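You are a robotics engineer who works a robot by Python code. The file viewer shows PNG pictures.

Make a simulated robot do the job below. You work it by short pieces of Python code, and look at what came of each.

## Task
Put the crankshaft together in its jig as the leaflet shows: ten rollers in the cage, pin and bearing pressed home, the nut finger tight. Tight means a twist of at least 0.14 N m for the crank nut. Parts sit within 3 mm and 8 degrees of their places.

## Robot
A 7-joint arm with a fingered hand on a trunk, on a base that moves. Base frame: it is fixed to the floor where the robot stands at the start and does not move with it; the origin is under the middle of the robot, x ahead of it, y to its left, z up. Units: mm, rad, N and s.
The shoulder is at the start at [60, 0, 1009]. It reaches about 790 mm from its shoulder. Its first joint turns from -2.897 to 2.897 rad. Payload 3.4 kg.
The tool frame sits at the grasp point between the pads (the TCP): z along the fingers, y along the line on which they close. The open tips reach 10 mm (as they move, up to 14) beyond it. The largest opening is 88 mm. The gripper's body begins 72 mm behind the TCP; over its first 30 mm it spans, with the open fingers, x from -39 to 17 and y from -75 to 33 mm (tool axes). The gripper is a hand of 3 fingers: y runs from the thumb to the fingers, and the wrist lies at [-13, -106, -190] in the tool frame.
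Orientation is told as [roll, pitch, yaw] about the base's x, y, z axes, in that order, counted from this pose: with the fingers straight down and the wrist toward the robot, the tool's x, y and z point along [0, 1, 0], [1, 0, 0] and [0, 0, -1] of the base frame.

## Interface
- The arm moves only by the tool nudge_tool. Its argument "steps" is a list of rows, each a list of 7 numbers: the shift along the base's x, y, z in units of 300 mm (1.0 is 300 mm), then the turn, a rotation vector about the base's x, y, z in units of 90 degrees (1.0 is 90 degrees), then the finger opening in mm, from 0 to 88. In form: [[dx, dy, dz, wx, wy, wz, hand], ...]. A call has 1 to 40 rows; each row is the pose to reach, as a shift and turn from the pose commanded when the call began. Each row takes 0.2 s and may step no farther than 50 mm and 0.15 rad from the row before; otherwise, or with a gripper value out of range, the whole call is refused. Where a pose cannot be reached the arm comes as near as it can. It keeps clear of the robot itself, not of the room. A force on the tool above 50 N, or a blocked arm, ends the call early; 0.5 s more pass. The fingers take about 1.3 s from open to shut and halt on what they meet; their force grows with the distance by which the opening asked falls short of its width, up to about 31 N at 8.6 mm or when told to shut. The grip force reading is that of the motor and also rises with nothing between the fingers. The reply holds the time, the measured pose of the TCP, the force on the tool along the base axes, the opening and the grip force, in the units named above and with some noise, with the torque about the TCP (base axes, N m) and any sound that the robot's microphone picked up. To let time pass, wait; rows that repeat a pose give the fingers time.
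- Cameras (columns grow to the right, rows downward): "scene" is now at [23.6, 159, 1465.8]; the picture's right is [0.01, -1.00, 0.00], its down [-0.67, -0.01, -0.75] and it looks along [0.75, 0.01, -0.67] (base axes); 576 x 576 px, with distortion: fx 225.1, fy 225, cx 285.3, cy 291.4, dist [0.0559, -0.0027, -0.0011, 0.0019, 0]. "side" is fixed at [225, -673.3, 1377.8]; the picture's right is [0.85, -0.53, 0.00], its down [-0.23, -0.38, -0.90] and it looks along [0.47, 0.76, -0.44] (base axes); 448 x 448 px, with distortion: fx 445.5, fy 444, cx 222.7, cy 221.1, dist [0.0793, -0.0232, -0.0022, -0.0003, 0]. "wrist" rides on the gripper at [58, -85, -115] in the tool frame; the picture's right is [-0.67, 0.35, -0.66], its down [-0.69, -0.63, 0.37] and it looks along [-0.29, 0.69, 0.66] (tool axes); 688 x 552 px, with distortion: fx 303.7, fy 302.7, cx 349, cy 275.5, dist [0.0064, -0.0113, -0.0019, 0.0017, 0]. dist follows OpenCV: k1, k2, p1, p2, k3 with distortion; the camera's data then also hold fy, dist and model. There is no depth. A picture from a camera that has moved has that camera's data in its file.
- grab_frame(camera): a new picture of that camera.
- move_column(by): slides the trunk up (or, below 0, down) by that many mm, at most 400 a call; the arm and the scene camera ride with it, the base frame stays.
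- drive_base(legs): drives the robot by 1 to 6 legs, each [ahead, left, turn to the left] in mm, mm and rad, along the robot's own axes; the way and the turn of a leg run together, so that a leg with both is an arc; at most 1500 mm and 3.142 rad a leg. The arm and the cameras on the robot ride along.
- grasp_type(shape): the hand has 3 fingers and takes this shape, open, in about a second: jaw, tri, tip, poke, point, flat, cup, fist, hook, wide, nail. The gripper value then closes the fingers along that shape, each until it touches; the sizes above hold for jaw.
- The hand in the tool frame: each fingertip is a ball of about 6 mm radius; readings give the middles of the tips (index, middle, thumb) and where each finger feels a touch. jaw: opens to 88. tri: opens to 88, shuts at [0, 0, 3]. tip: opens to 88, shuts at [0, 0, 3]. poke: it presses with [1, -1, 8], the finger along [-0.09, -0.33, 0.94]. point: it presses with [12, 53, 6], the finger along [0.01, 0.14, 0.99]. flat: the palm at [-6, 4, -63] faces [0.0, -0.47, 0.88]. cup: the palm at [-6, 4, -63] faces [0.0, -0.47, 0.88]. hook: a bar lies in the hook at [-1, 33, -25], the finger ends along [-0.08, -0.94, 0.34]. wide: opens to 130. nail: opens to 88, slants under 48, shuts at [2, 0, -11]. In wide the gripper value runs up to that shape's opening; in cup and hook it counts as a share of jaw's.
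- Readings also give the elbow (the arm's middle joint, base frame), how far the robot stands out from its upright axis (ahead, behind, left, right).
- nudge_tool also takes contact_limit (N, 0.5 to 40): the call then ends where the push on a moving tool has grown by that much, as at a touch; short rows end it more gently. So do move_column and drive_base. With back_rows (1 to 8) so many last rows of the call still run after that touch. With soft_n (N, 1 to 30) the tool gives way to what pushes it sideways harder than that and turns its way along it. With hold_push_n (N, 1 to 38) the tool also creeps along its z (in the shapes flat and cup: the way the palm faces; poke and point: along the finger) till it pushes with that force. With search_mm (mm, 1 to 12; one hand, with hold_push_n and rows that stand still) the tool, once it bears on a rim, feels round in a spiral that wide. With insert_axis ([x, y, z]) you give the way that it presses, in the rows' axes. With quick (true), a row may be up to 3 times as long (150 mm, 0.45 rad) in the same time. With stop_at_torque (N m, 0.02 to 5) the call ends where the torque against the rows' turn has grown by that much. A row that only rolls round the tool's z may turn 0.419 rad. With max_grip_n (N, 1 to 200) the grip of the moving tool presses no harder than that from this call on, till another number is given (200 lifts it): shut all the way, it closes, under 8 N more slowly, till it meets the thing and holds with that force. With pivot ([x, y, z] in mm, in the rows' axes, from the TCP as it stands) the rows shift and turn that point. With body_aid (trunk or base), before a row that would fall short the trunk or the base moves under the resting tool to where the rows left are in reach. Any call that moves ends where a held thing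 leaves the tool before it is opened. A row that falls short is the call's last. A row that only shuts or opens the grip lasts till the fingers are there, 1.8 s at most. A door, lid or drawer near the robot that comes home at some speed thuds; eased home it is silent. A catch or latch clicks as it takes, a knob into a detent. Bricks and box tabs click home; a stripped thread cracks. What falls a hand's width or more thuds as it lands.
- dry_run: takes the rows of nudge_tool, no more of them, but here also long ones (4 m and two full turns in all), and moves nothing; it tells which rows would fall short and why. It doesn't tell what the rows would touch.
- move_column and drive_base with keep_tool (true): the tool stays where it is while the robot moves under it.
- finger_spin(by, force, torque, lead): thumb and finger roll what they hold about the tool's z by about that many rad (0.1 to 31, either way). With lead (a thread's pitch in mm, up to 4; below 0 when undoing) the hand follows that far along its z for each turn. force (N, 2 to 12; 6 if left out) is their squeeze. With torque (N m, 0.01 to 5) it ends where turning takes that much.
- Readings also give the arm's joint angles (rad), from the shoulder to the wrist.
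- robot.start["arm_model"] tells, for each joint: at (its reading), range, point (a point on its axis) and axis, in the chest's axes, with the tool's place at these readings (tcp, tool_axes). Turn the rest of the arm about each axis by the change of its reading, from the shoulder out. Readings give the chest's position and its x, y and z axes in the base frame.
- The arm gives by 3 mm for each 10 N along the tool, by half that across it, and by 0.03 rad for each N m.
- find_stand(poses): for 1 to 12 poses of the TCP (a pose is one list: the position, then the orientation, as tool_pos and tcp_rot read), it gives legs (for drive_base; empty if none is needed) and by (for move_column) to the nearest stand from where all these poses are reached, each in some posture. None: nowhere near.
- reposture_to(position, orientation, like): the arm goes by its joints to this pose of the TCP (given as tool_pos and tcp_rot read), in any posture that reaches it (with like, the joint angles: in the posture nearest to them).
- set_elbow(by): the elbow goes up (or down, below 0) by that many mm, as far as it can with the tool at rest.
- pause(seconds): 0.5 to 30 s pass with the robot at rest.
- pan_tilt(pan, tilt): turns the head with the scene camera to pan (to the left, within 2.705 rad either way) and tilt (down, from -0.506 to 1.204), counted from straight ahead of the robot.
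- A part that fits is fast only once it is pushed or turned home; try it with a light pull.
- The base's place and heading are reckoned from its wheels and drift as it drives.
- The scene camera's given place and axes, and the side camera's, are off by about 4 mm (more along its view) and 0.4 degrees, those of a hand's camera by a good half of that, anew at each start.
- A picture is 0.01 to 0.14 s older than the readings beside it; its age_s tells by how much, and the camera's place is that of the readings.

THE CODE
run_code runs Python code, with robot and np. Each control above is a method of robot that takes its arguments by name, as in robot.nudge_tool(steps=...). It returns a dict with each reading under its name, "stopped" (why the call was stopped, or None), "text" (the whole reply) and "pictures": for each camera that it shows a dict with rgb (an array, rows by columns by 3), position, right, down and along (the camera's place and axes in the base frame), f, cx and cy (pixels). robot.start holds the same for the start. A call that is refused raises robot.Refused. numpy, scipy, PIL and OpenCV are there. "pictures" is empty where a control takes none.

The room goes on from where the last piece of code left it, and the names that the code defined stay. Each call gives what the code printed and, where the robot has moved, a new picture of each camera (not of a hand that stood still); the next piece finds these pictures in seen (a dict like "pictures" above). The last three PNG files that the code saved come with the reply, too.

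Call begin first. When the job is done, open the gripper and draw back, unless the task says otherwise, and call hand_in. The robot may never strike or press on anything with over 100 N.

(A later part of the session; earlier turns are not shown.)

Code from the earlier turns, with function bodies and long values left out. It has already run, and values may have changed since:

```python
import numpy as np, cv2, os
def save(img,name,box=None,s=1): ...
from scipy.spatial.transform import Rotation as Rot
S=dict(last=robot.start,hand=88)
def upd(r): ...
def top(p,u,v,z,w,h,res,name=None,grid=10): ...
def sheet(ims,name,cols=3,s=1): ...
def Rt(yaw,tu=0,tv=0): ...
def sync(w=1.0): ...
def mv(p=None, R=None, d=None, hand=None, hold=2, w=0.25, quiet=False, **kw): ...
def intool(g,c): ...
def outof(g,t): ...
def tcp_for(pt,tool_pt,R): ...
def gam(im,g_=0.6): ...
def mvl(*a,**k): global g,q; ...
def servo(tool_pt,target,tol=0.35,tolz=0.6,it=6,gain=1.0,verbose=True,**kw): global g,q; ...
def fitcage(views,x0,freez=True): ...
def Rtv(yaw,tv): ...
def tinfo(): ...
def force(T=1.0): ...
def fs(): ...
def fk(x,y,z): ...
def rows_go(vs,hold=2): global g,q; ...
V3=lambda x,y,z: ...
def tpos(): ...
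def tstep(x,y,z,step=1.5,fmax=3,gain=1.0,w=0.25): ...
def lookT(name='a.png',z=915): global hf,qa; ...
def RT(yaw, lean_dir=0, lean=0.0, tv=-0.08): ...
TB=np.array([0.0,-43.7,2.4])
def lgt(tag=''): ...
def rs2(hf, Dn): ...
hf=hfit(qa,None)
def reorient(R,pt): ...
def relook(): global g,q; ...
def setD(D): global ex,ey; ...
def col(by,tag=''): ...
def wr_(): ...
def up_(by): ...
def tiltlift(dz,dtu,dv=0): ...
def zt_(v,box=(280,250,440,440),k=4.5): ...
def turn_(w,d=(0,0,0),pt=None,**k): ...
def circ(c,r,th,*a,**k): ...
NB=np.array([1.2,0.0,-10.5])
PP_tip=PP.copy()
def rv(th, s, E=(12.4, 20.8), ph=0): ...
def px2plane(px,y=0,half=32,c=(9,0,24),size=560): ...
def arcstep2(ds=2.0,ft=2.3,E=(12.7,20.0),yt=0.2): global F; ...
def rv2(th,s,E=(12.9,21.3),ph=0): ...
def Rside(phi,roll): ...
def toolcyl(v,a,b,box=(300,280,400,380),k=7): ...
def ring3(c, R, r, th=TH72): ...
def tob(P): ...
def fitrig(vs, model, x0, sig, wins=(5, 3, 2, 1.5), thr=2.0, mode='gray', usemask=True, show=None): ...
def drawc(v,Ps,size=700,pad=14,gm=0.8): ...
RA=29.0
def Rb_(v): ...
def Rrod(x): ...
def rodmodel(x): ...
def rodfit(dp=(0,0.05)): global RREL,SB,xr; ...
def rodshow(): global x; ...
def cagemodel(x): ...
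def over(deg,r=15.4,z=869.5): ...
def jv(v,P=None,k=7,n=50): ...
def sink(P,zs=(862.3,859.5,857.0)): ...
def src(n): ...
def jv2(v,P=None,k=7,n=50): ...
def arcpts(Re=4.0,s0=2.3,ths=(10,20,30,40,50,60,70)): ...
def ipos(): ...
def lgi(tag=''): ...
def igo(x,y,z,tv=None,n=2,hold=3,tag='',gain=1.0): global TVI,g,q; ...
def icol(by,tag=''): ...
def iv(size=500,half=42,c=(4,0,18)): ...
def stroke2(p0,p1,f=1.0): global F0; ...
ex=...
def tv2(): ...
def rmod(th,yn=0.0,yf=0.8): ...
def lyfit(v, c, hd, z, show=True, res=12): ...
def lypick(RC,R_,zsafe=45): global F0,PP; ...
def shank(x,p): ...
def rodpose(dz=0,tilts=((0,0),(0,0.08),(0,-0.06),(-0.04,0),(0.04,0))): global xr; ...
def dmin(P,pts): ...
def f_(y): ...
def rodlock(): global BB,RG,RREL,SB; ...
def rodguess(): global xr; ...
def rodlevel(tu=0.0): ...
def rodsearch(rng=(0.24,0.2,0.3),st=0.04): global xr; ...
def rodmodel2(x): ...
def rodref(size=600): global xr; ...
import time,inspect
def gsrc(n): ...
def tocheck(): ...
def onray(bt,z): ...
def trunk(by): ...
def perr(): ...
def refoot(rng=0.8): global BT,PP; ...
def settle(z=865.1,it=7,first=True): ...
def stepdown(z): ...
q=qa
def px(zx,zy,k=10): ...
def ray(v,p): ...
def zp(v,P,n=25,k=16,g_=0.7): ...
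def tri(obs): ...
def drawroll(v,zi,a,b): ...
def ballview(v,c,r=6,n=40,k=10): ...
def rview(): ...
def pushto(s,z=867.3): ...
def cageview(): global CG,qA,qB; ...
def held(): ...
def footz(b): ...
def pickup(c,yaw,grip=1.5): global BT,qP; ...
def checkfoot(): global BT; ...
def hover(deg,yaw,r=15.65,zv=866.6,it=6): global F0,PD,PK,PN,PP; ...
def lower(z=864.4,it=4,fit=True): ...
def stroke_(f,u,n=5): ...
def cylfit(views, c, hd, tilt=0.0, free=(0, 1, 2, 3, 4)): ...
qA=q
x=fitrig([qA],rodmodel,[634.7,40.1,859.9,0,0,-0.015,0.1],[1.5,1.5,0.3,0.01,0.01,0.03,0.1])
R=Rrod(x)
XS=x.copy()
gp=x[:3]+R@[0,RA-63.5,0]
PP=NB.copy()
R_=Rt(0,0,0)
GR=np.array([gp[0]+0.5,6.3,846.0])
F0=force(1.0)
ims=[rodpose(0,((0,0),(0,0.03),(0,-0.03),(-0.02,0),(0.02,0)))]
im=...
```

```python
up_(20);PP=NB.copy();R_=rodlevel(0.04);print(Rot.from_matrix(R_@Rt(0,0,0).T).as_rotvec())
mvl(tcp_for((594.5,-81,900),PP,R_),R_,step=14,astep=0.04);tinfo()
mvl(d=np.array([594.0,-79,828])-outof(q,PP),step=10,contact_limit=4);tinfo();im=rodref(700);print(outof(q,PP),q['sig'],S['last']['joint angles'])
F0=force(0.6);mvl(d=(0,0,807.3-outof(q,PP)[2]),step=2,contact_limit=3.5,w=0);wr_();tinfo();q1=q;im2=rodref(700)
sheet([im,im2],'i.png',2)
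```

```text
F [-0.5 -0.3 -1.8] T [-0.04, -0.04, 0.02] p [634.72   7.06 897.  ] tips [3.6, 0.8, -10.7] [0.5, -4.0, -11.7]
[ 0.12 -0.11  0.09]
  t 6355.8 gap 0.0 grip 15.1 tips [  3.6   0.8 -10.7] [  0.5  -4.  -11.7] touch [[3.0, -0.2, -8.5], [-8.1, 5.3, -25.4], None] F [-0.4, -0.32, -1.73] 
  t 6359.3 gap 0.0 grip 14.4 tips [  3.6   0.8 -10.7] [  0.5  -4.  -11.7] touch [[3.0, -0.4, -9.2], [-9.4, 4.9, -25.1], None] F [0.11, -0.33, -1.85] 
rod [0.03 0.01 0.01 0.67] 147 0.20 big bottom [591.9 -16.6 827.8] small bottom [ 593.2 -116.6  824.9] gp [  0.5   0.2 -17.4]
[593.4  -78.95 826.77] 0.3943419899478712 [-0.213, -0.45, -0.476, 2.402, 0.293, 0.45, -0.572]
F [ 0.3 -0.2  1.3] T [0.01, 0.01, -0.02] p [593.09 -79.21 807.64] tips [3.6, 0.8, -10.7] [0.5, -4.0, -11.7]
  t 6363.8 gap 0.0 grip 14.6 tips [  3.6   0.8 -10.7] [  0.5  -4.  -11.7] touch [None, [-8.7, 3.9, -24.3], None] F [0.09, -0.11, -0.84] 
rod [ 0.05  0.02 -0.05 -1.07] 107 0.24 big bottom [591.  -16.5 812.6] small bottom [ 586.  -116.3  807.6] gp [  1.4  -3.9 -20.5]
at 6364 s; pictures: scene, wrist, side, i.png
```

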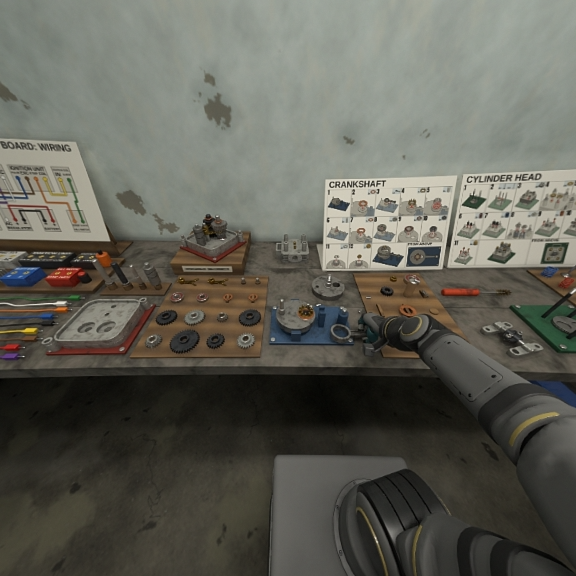

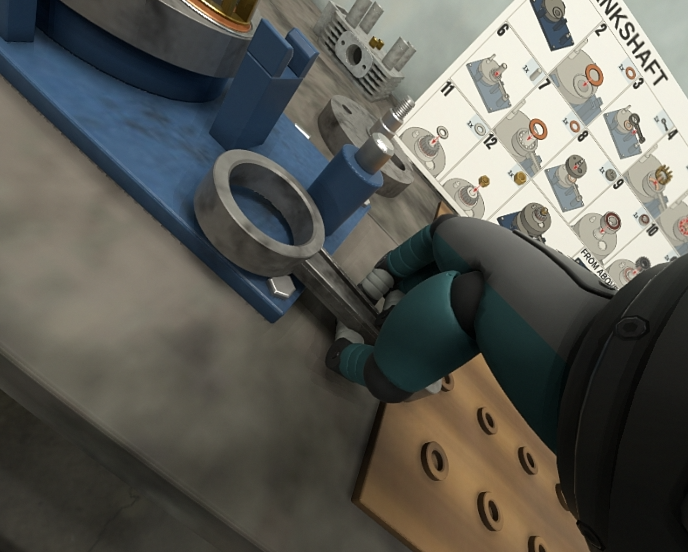

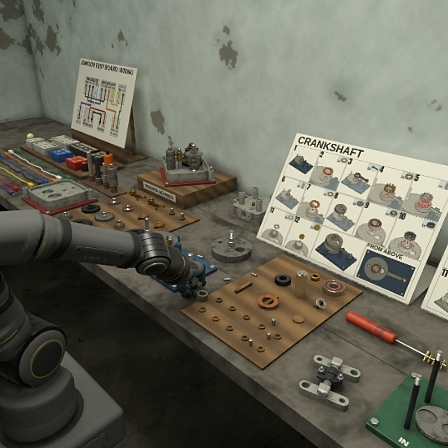

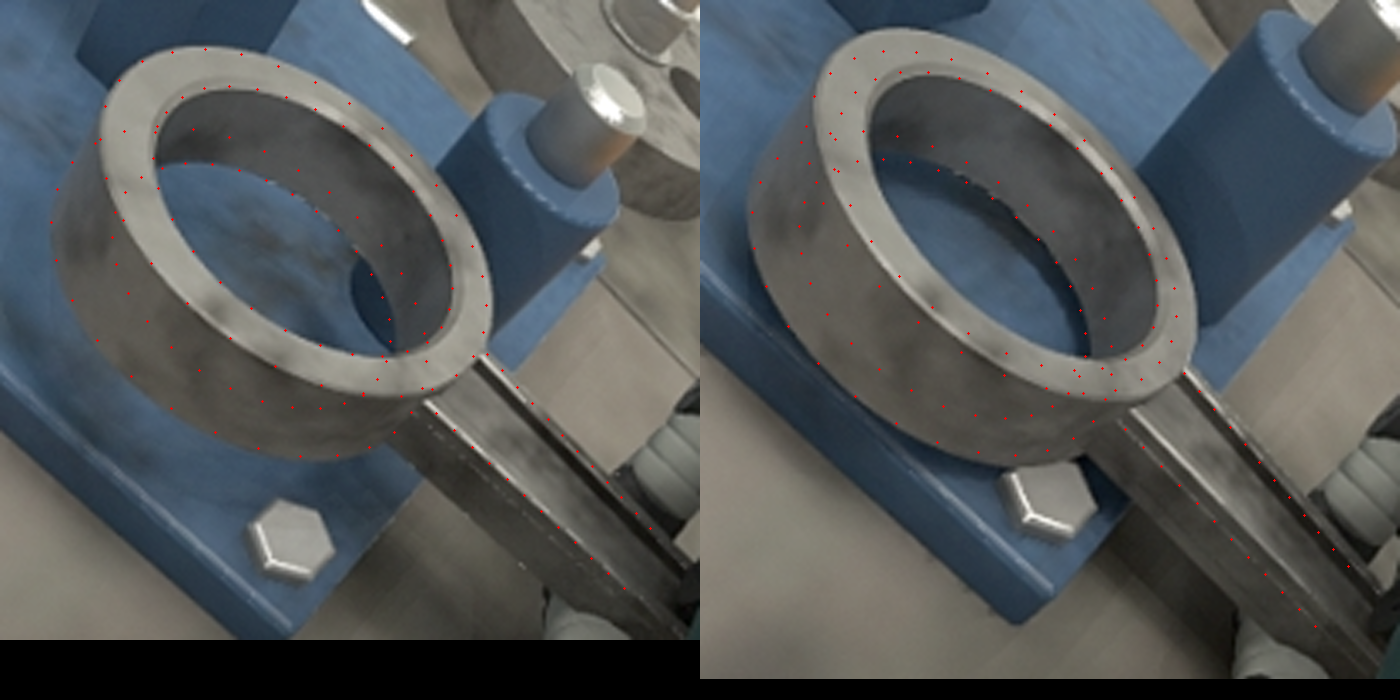

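```python
mvl(hand=8,max_grip_n=20,hold=3);mvl(hand=16,hold=3);mvl(hand=24,hold=3);tinfo();RODP=(outof(q,PP),S['cR'].copy())
mvl(d=(0,0,30),step=6,contact_limit=4);mvl(d=(0,0,55),step=20)
R_=Rt(0,0,0);mvl((660,-100,905),R_);qR=q;mvl((705,15,915),R_,hand=44);qA=q;mvl((670,0,905));qB=q
r=upd(robot.move_column(by=90.0,keep_tool=True));sync();relook()
CGn=fitcage([qA,qB],[635,69,np.radians(-8),863.7],freez=False);print(CGn,np.degrees(CGn[2]))
sheet([gam(top(qR,600,-60,822,140,140,6,grid=10),0.8),gam(top(qA,635,69,863.7,56,56,15,grid=5),0.8)],'i.png',2)
yc=CGn[2]+np.radians(18);R_=Rtv(yc,-0.02);PP=NB;GR=np.array([CGn[0],CGn[1],860.9])
mvl(tcp_for(GR+[0,0,40],NB,R_),R_,hand=44,max_grip_n=20);mvl(d=GR+[0,0,19]-outof(q,NB),step=10)
servo(NB,GR+[0,0,18],tol=0.6,tolz=1.5,it=3,verbose=False)
```

```text
t 6369.0 gap 23.9 grip 0.0 tips [  1.1  18.3 -11.4] [  2.6 -18.3 -11.6] touch None F [0.14, -0.09, 0.13] 
[633.37  70.48  -0.05 863.7 ] -2.961844176259856
at 6380 s; pictures: scene, wrist, side, i.png
```

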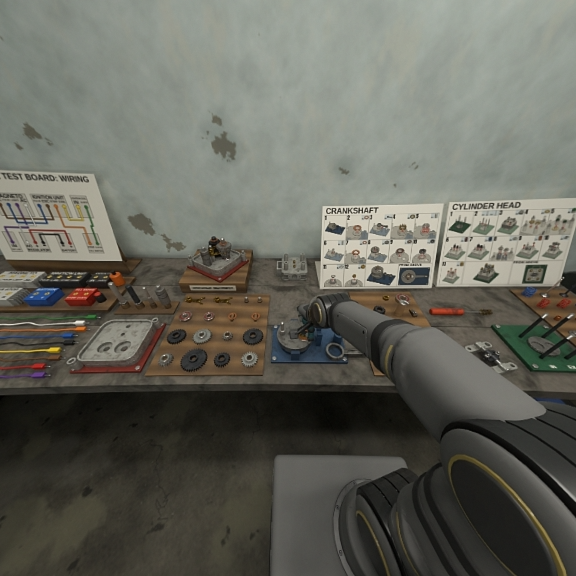

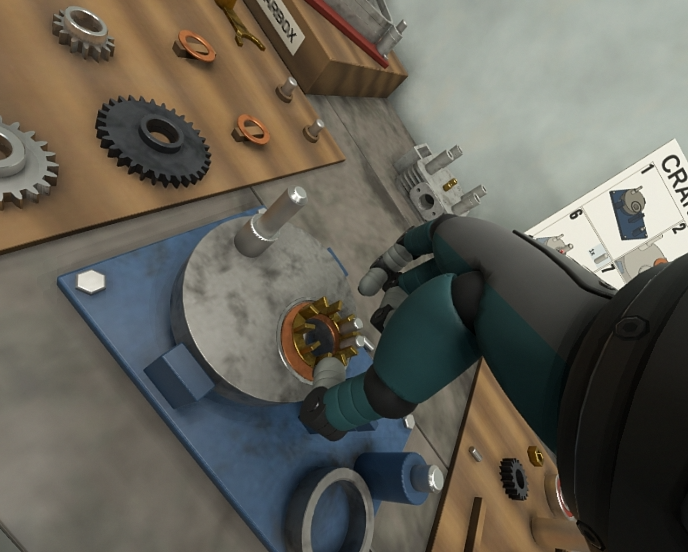

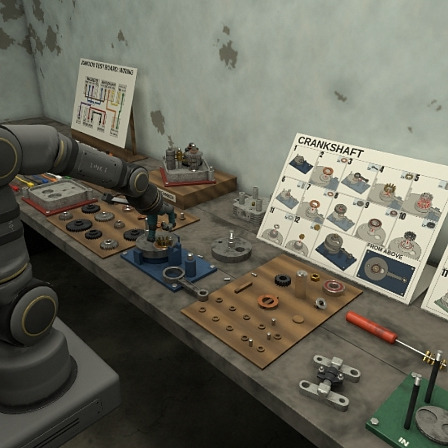

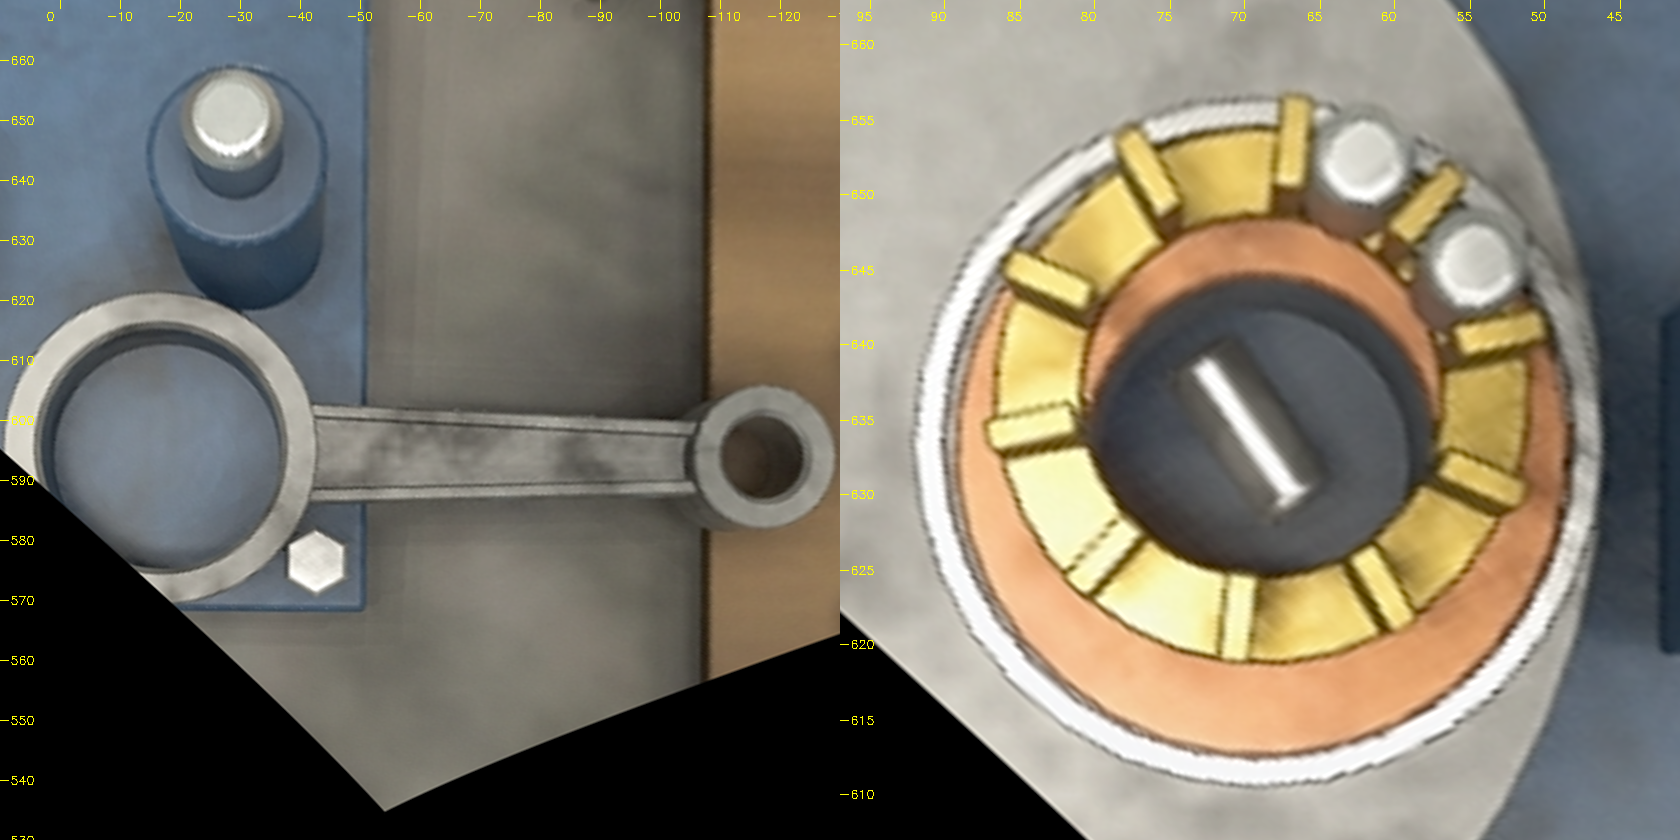

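```python
CGn=fitcage([qA,qB],[637.6,68.3,np.radians(-6),863.7],freez=False);print(CGn,np.degrees(CGn[2]))
assert abs(CGn[0]-637.6)<1.2 and abs(CGn[1]-68.3)<1.2
yc=CGn[2]+np.radians(18);R_=Rtv(yc,-0.02);GR=np.array([CGn[0],CGn[1],860.9])
mvl(tcp_for(GR+[0,0,18],NB,R_),R_);servo(NB,GR+[0,0,18],tol=0.5,tolz=1.5,it=3,verbose=False);F0=force(0.6)
mvl(d=GR-outof(q,NB),step=4,contact_limit=2.5);print(servo(NB,GR,tol=0.5,tolz=0.5,it=4,contact_limit=2.5,verbose=False));q1=q
mvl(hand=22,max_grip_n=3,hold=6);tinfo();wr_();qG=q;up_(4);tinfo()
sheet([zt_(v,(260,240,420,440),3.5) for v in (q1,qG,q)],'i.png',cols=3)
```

```text
[637.61  68.64  -0.11 863.7 ] -6.570293628371478
[ 0.12  0.37 -0.47]
  t 6386.4 gap 27.0 grip 2.9 tips [  1.8  17.2 -11.1] [ -0.4 -21.7 -12.3] touch [[0.8, 15.1, -9.8], None, [1.0, -20.0, -9.7]] F [0.0, 0.07, 0.04] 
F [0.1 0.4 0.1] T [0.0, 0.02, -0.02] p [637.47  68.28 861.3 ] tips [1.8, 17.2, -11.1] [-0.4, -21.7, -12.3]
F [-0.   0.3  0.1] T [0.0, 0.0, -0.03] p [637.15  67.96 865.3 ] tips [1.8, 17.2, -11.1] [-0.4, -21.7, -12.3]
  t 6388.8 gap 27.0 grip 3.3 tips [  1.8  17.2 -11.1] [ -0.4 -21.7 -12.3] touch [[1.0, 15.3, -9.7], None, [0.7, -20.8, -10.1]] F [-0.02, 0.04, 0.01]
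at 6389 s; pictures: scene, wrist, side, i.png
```

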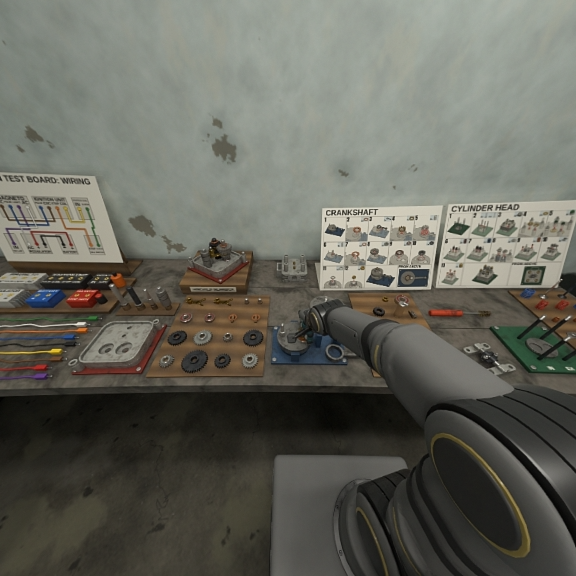

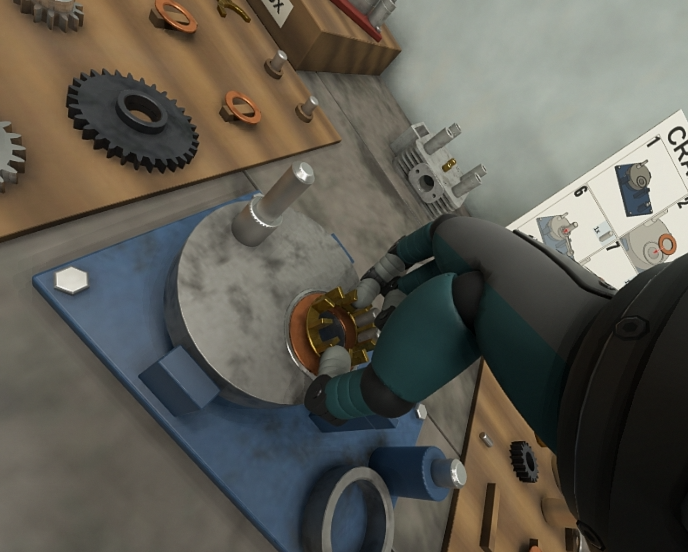

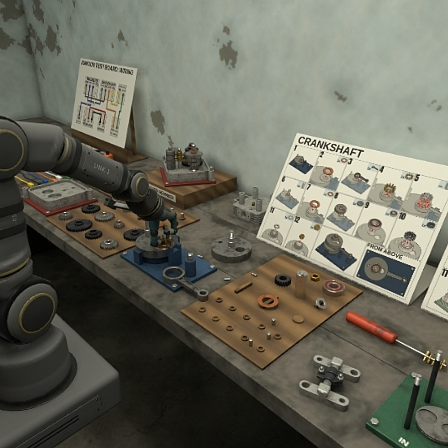

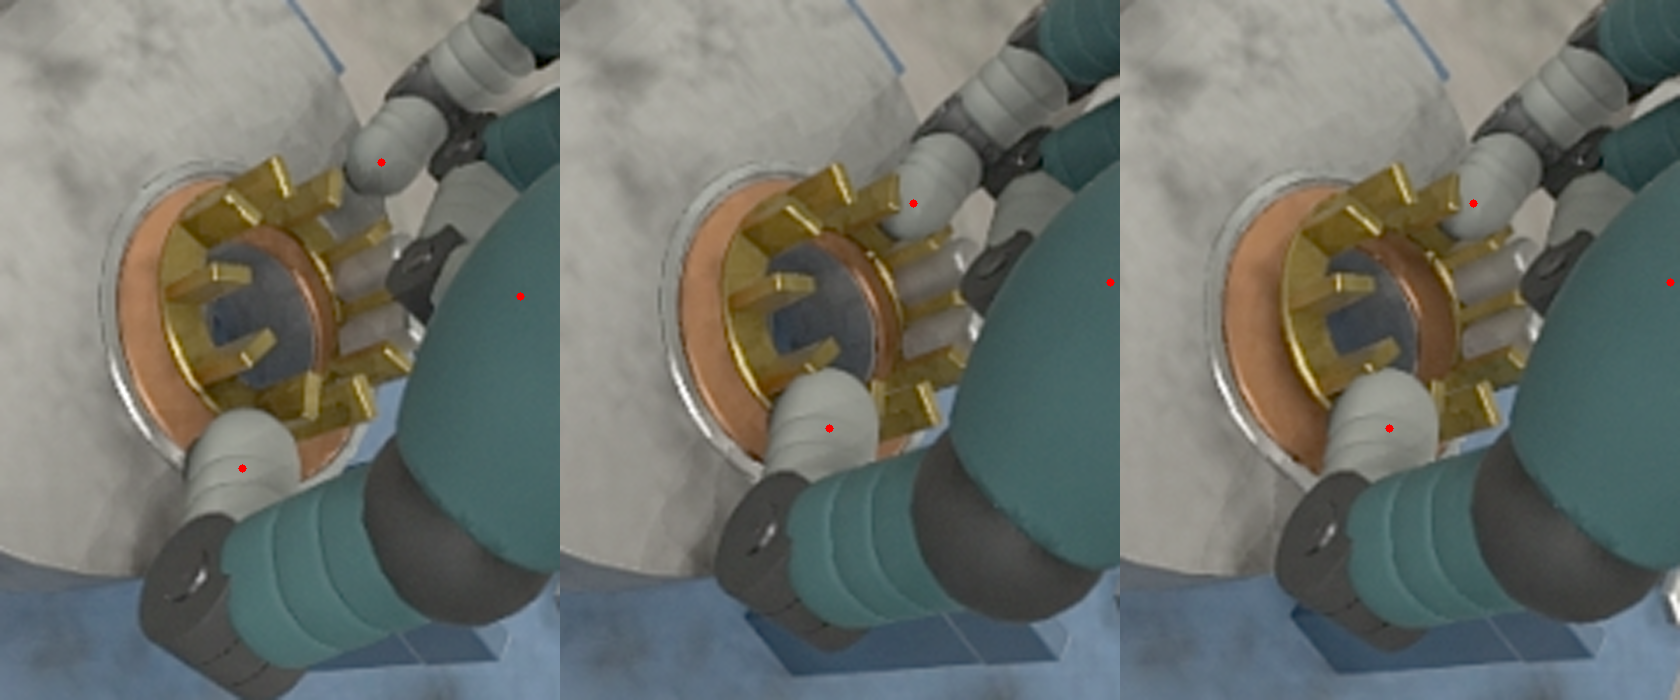

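```python
CB=intool(qG,(CGn[0],CGn[1],852.3));print(CB)
mvl(d=(0,0,18),step=5,w=0);mvl(d=np.array([745,85,880])-outof(q,CB),step=10)
mvl(d=np.array([745,85,806])-outof(q,CB),step=8);F0=force(0.6)
mvl(d=(0,0,799.8-outof(q,CB)[2]),step=1.2,contact_limit=1.5,w=0);tinfo();print(outof(q,CB))
for h in (29,32.5,36,39.5,43,47): mv(hand=h,hold=2,quiet=True)
mvl(d=(0,0,20),step=5);mvl(d=(0,0,80));
mvl((810,35,915),Rt(0,0,0));qK=q
r=upd(robot.grasp_type(shape='tip'));S['hand']=88;sync();PP=PP_tip
mvl((700,0,940),hand=66,hold=3);mvl(hand=74,hold=3,max_grip_n=20)
RK=RT(22,0,0); reorient(RK,TB); im=lookT(None); print(S['last']['joint angles'], TB, S['last']['fingertips'])
sheet([gam(top(qK,745,85,812,56,56,10,grid=5),0.7),im],'i.png',2)
```

```text
[ 1.52 -0.   -1.5 ]
  t 6398.0 gap 26.9 grip 3.5 tips [  1.8  17.2 -11.1] [ -0.4 -21.7 -12.3] touch [[2.2, 15.6, -10.9], None, [1.6, -18.7, -10.2]] F [0.15, -0.44, 0.65] 
[744.49  86.47 800.41]
c [2.3 0.1] head 34 along 1.9 off -1.2 len 12.6 wid 2.4 dn -0.1
[-0.225, 0.145, -0.133, 1.799, 0.405, 0.531, -0.56] [  0.  -43.7   2.4] [[-0.3, 40.8, 4.4], [-7.1, -3.3, -39.9], [0.0, -43.6, 2.9]]
at 6415 s; pictures: scene, wrist, side, i.png
```

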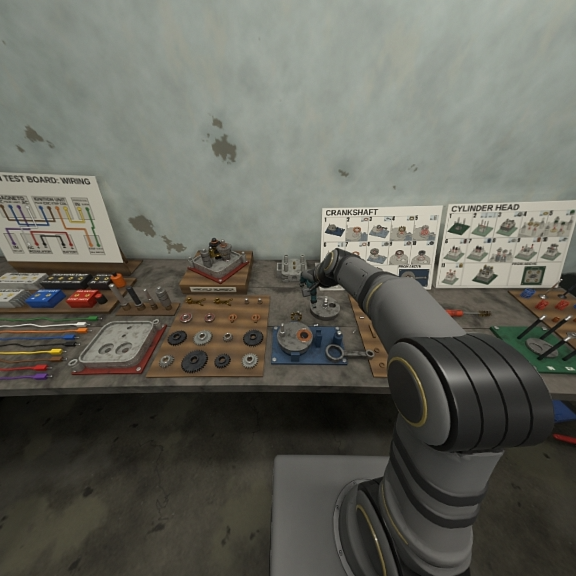

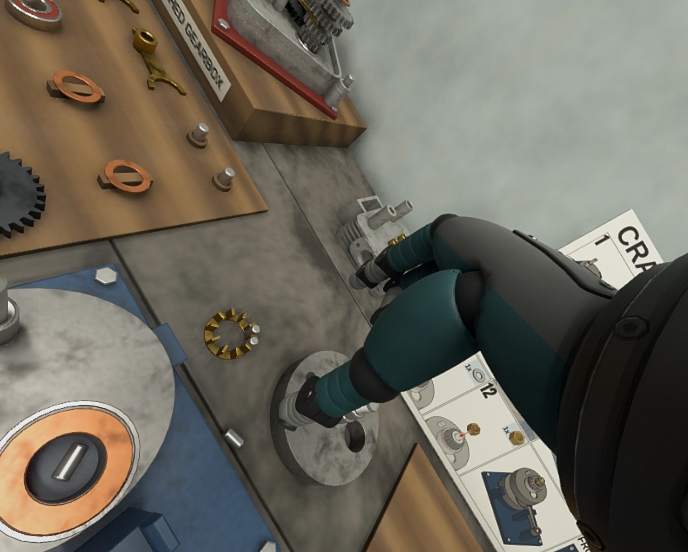

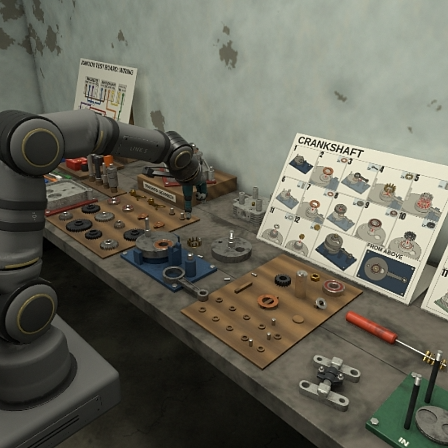

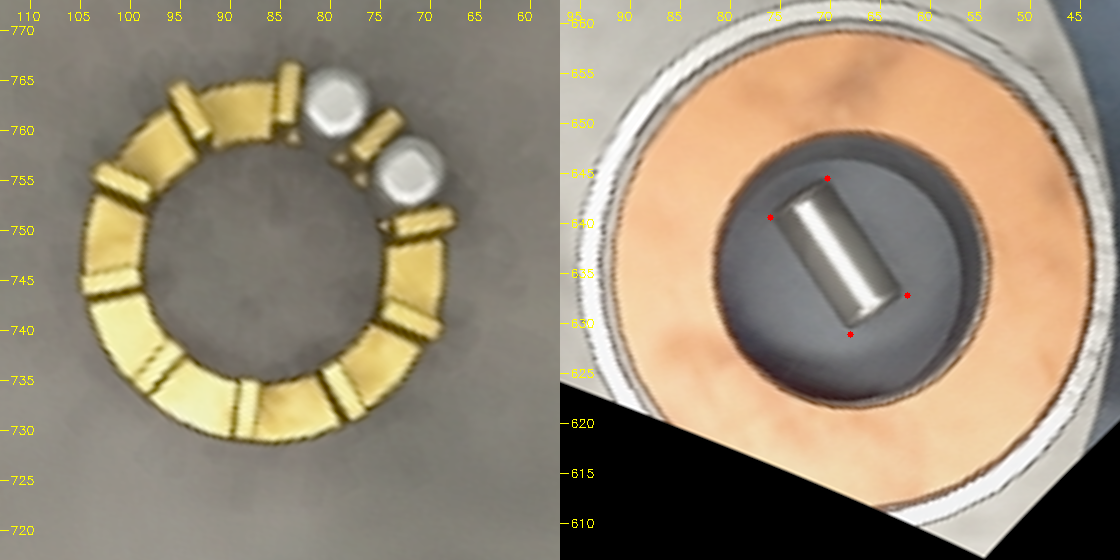

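```python
t0=time.time()
h,off,al=rs2(hf,34);setD(h);RK=RT(h-75,h,0.0);yk=np.radians(h-75);print(h,off,al)
mvl(d=(0,0,5),max_grip_n=1);reorient(RK,TB);print(S['last']['joint angles'],q['nin'],q['sig'])
def dragit(off,al,x0=None):
    global F0
    x0=al-3.5 if x0 is None else x0
    mvl(d=fk(x0*0.6,off,35)-outof(q,TB),step=20);mvl(d=fk(x0,off,15)-outof(q,TB),step=6);servo(TB,fk(x0,off,14.3),tol=0.5,tolz=1.0,it=2,gain=0.8,verbose=False);F0=force(0.8)
    for z in (12.1,11.4,10.8):
        tstep(x0,off,z,step=1,gain=0.9)
        if (fs()-F0)[2]>0.9: break
    b=tpos();rows_go([V3((x0+5.3-al-b[0])*k/3,(-off*0.6-b[1])*k/3,0) for k in (1,2,3)],hold=3);lgt('drag');rows_go([np.array([0,0,z]) for z in (1,2,4,10,20)],hold=0)
dragit(off,al)
save(lookT(None),'i.png');print(rs2(hf,34),time.time()-t0)
```

```text
34.405242034709545 -1.228355226050156 1.928144470500624
[-0.391, 0.026, 0.049, 1.852, -0.761, 1.065, 1.459] 450 0.07745472184421726
 thumb x -2.0 y -1.6 z 11.9 | Fx 0.1 Fy 0.2 Fz 0.5   
 thumb x -2.1 y -1.6 z 12.1 | Fx -0.2 Fy -0.1 Fz 0.7 touch dx -0.4 dy 1.5 dz -6.3  
 thumb x -1.4 y -1.4 z 11.3 | Fx -0.3 Fy 0.4 Fz 1.6 touch dx -0.1 dy 1.2 dz -5.6  
drag thumb x 2.3 y 0.7 z 11.4 | Fx -0.8 Fy 0.2 Fz 2.4 touch dx 0.6 dy -0.1 dz -5.9  
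c [3.6 2.7] head 31 along 4.5 off 0.4 len 12.4 wid 2.2 dn 0.2
(np.float64(31.340024020460376), np.float64(0.4468253906968258), np.float64(4.508498461852306)) 30.82509970664978
at 6435 s; pictures: scene, wrist, side, i.png
```

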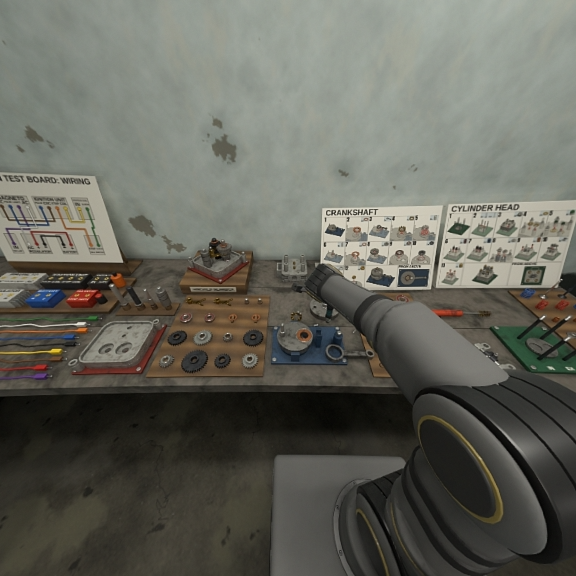

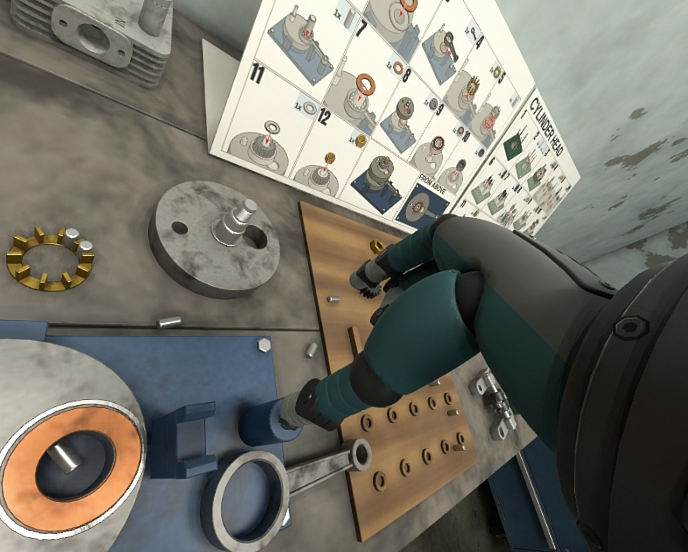

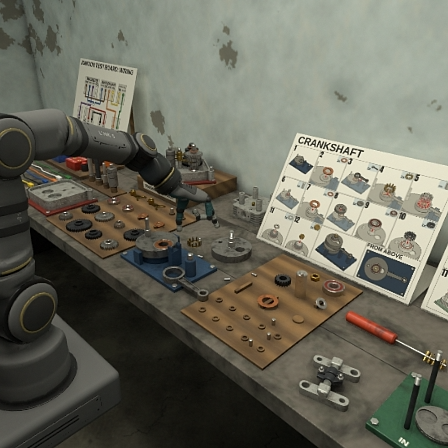

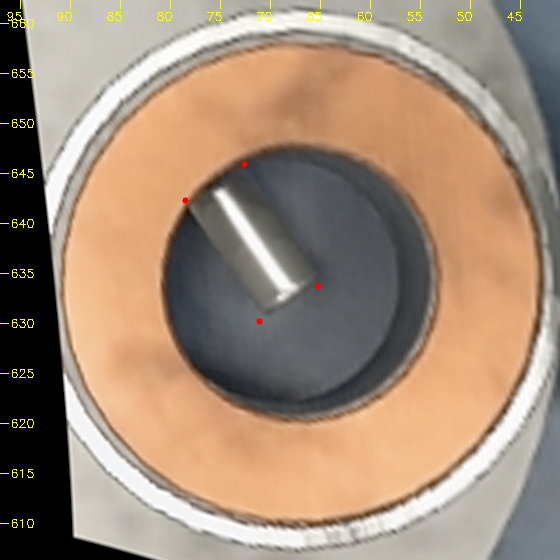

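```python
t0=time.time();h,off,al=rs2(hf,34);setD(h+1);yo=0.2
mvl(d=fk(-3,yo,45)-outof(q,TB),step=25);mvl(d=fk(-5.6,yo,15)-outof(q,TB),step=6);servo(TB,fk(-5.8,yo,14.5),tol=0.4,tolz=1.0,it=3,gain=0.8,verbose=False);F0=force(1.0);lgt('set')
ims=[tv2()]
for z in (9,6.3,5.4):
    tstep(-5.9,yo,z,step=1.5,gain=0.95,w=0.1);print('      ',S['last']['fingertips'][2]);ims.append(tv2())
for x,z in ((-5.0,5.6),(-5.0,4.8)):
    tstep(x,yo,z,step=1.0,gain=0.9,w=0.1);print('      ',S['last']['fingertips'][2]);ims.append(tv2())
    if tpos()[2]<5.4: break
for k in range(2):
    F=fs()-F0
    col(max(1.5,0.4*F[2]));print('      ',S['last']['fingertips'][2]);ims.append(tv2())
sheet(ims,'i.png',4);print(time.time()-t0)
```

```text
set thumb x -6.1 y 0.2 z 15.0 | Fx 0.0 Fy 0.0 Fz 0.0   
 thumb x -5.2 y 0.1 z 9.7 | Fx -0.8 Fy 0.1 Fz 1.4 touch dx 3.4 dy 0.3 dz -4.0  
       [-0.4, -43.7, 2.0]
 thumb x -5.6 y 0.1 z 7.5 | Fx -1.7 Fy -0.3 Fz 5.1 touch dx 0.3 dy 1.4 dz -0.6  
       [-0.4, -43.7, 2.0]
 thumb x -6.0 y 0.7 z 6.6 | Fx -1.6 Fy -0.9 Fz 6.9 touch dx 0.2 dy 0.6 dz -1.0  
       [0.2, -43.6, 2.8]
 thumb x -6.0 y 0.4 z 5.5 | Fx -1.5 Fy -0.8 Fz 4.0 touch dx 1.1 dy 3.4 dz -3.3  
       [-0.5, -43.5, 2.7]
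 thumb x -5.7 y 0.3 z 5.2 | Fx -2.1 Fy -0.4 Fz 5.7 touch dx 1.3 dy 3.9 dz -1.5  
       [-0.5, -43.5, 2.7]
 thumb x -5.8 y 0.6 z 5.5 | Fx -3.0 Fy 0.8 Fz 1.6 touch dx 1.6 dy 1.9 dz -1.6  
       [-0.4, -43.0, 3.0]
 thumb x -6.1 y 0.1 z 6.5 | Fx -2.7 Fy -0.6 Fz 0.8 touch dx 0.4 dy -0.3 dz 0.8  
       [-0.4, -43.0, 3.0]
20.355876922607422
at 6448 s; pictures: scene, wrist, side, i.png
```

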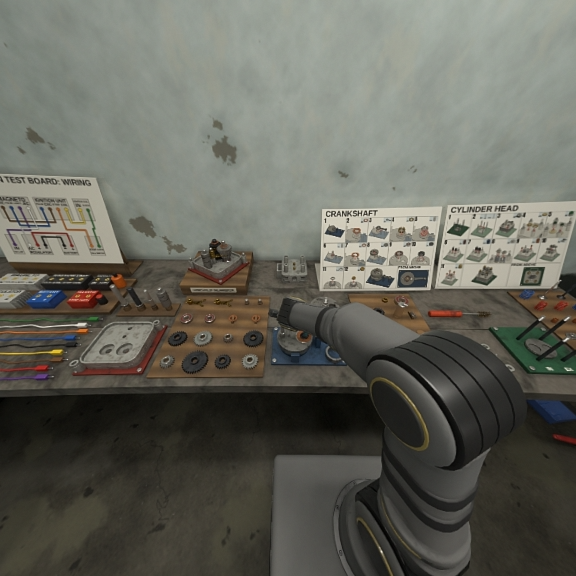

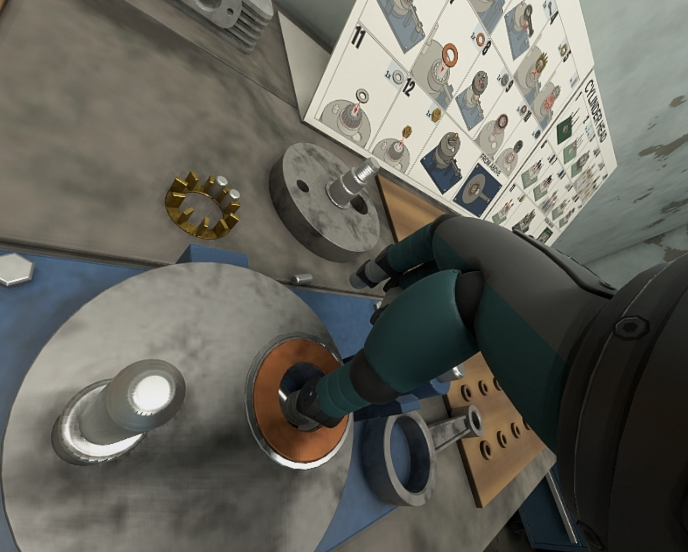

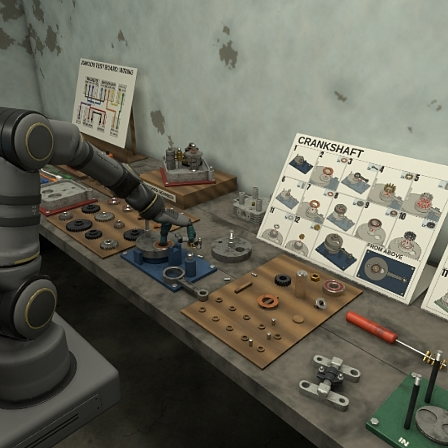

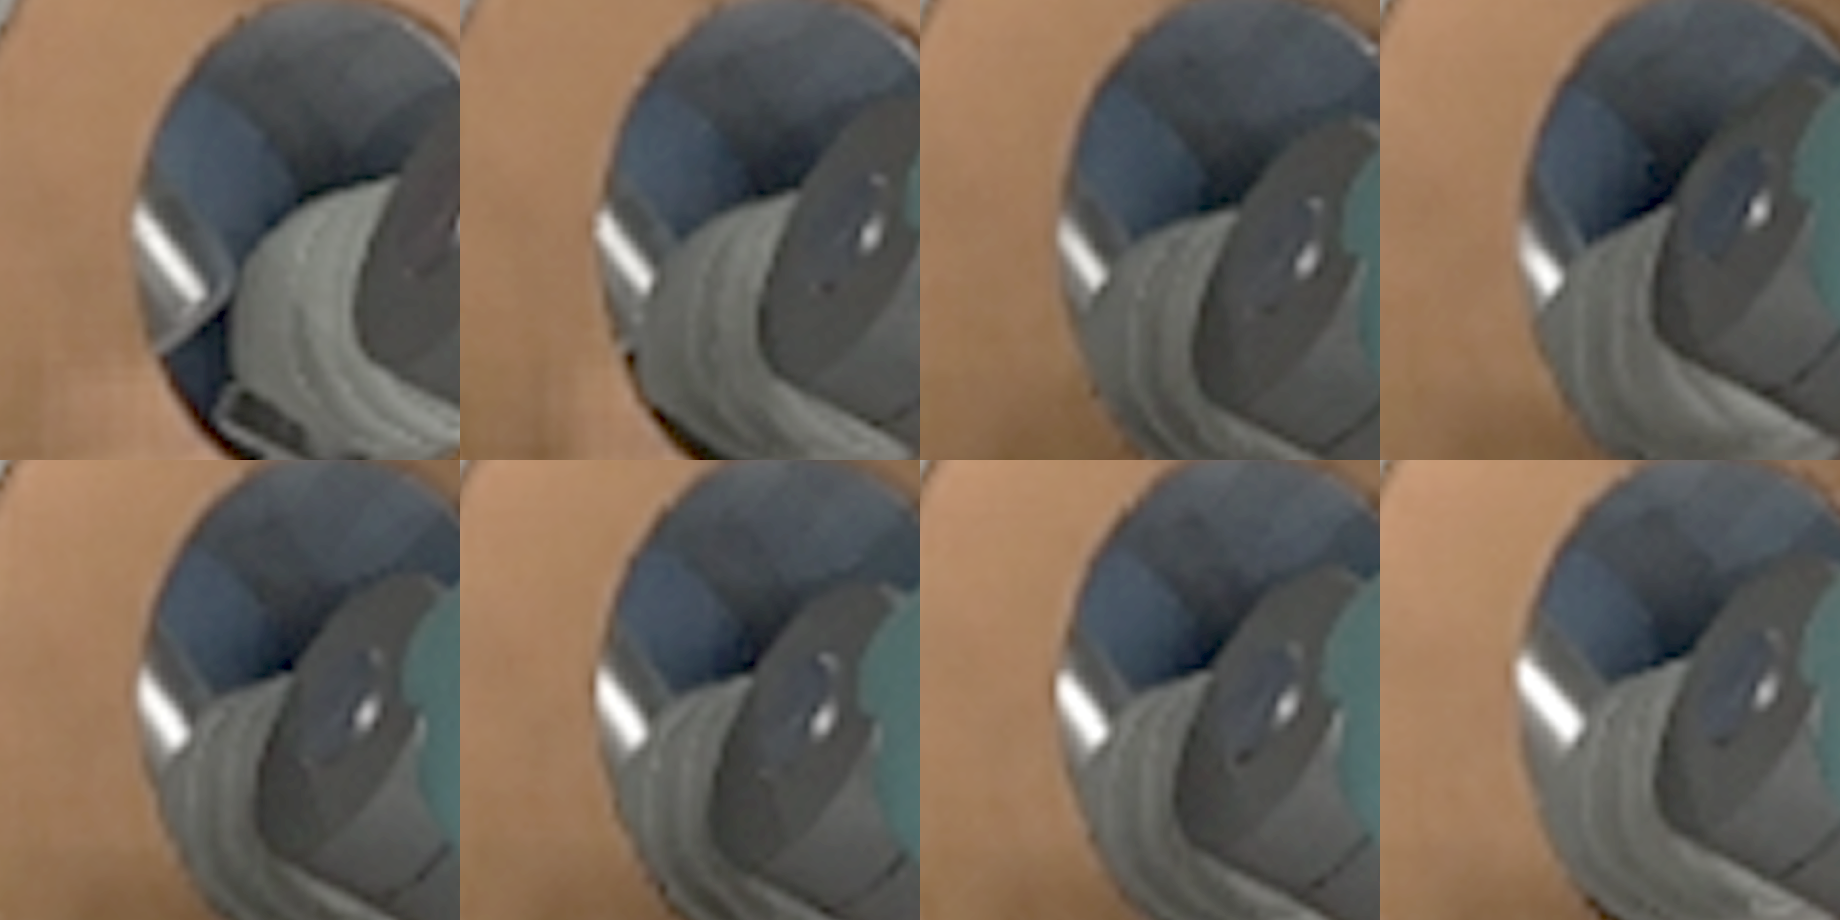

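```python
ims=[]
for by in (1.6,1.6):
    col(by);print('      ',S['last']['fingertips'][2]);ims.append(rmod(np.degrees(np.arcsin((tpos()[2]-5.2)/16)),0.2,0.2))
ims.append(rmod(0,0.2,0.2));ims.append(tv2())
sheet(ims,'i.png',4)
```

```text
thumb x -5.9 y 0.2 z 9.1 | Fx -2.2 Fy 0.0 Fz 0.2 touch dx 3.2 dy -1.3 dz -0.2  
       [-0.6, -43.0, 1.5]
 thumb x -5.6 y 0.5 z 9.8 | Fx -2.8 Fy -0.0 Fz 0.4 touch dx 2.8 dy -0.8 dz -0.9  
       [-0.6, -43.0, 1.5]
at 6450 s; pictures: scene, wrist, side, i.png
```

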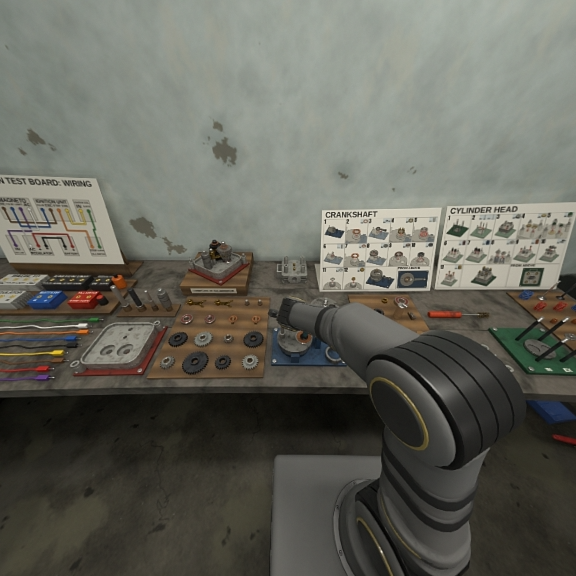

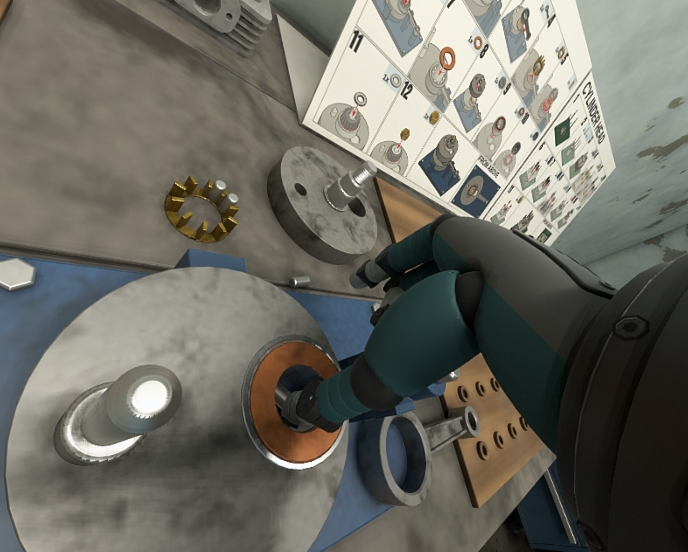

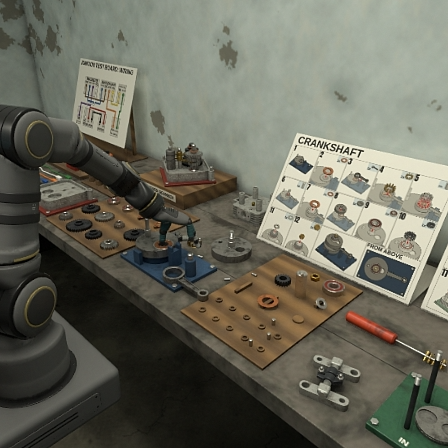

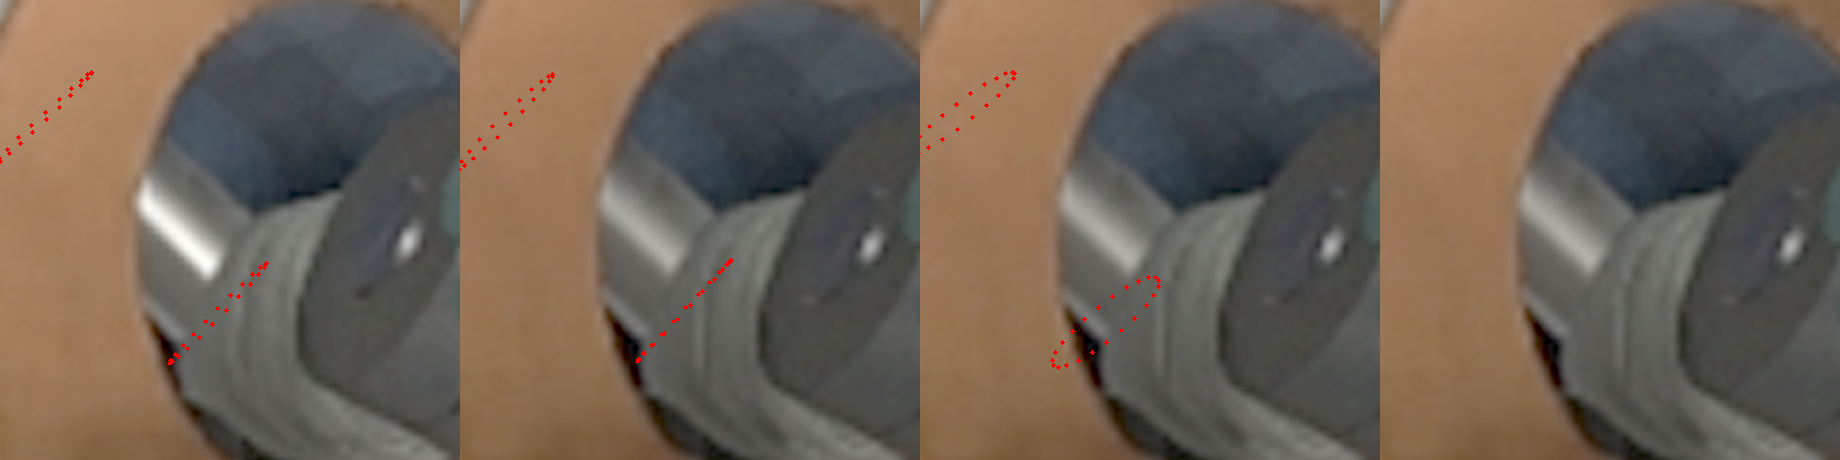

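```python
ims=[];Re=3.7
for th in (27,37,47,57):
    p=arcpts(Re=Re,s0=1.9,ths=(th,))[0];b=tpos();F=fs()-F0
    rows_go([V3((p[0]-b[0])*k/2,(-0.3-b[1])*0.5*k/2,(p[1]-b[2])*k/2) for k in (1,2)],hold=3);lgt('th %d'%th);print('      ',S['last']['fingertips'][2]);ims.append(rmod(th,-1.0))
    F=fs()-F0;f=np.hypot(F@ex,F[2]);b=tpos();a_=np.array([-np.cos(np.radians(th)),np.sin(np.radians(th))])
    if not (S['last'].get('touch') or [None]*3)[2]: break
    Re=np.clip(Re+(b[[0,2]]-p)@a_*0.5+(f-2.2)*0.3,2.6,4.6)
sheet(ims,'i.png',4)
```

```text
th 27 thumb x -5.3 y -0.7 z 10.8 | Fx -3.1 Fy 0.2 Fz 1.2 touch dx 3.4 dy -1.2 dz -1.6  
       [0.6, -44.0, 3.0]
th 37 thumb x -4.3 y -0.6 z 13.5 | Fx -2.5 Fy -0.4 Fz 1.1 touch dx 4.0 dy -0.2 dz -2.6  
       [1.2, -42.5, 1.6]
th 47 thumb x -3.6 y -0.5 z 14.7 | Fx -2.0 Fy 0.0 Fz 1.4 touch dx 3.2 dy 0.6 dz -3.8  
       [0.6, -42.1, 3.2]
th 57 thumb x -2.5 y -0.1 z 16.4 | Fx -1.9 Fy -0.3 Fz 1.0 touch dx 3.5 dy 1.1 dz -3.9  
       [2.3, -44.4, 1.4]
at 6455 s; pictures: scene, wrist, side, i.png
```

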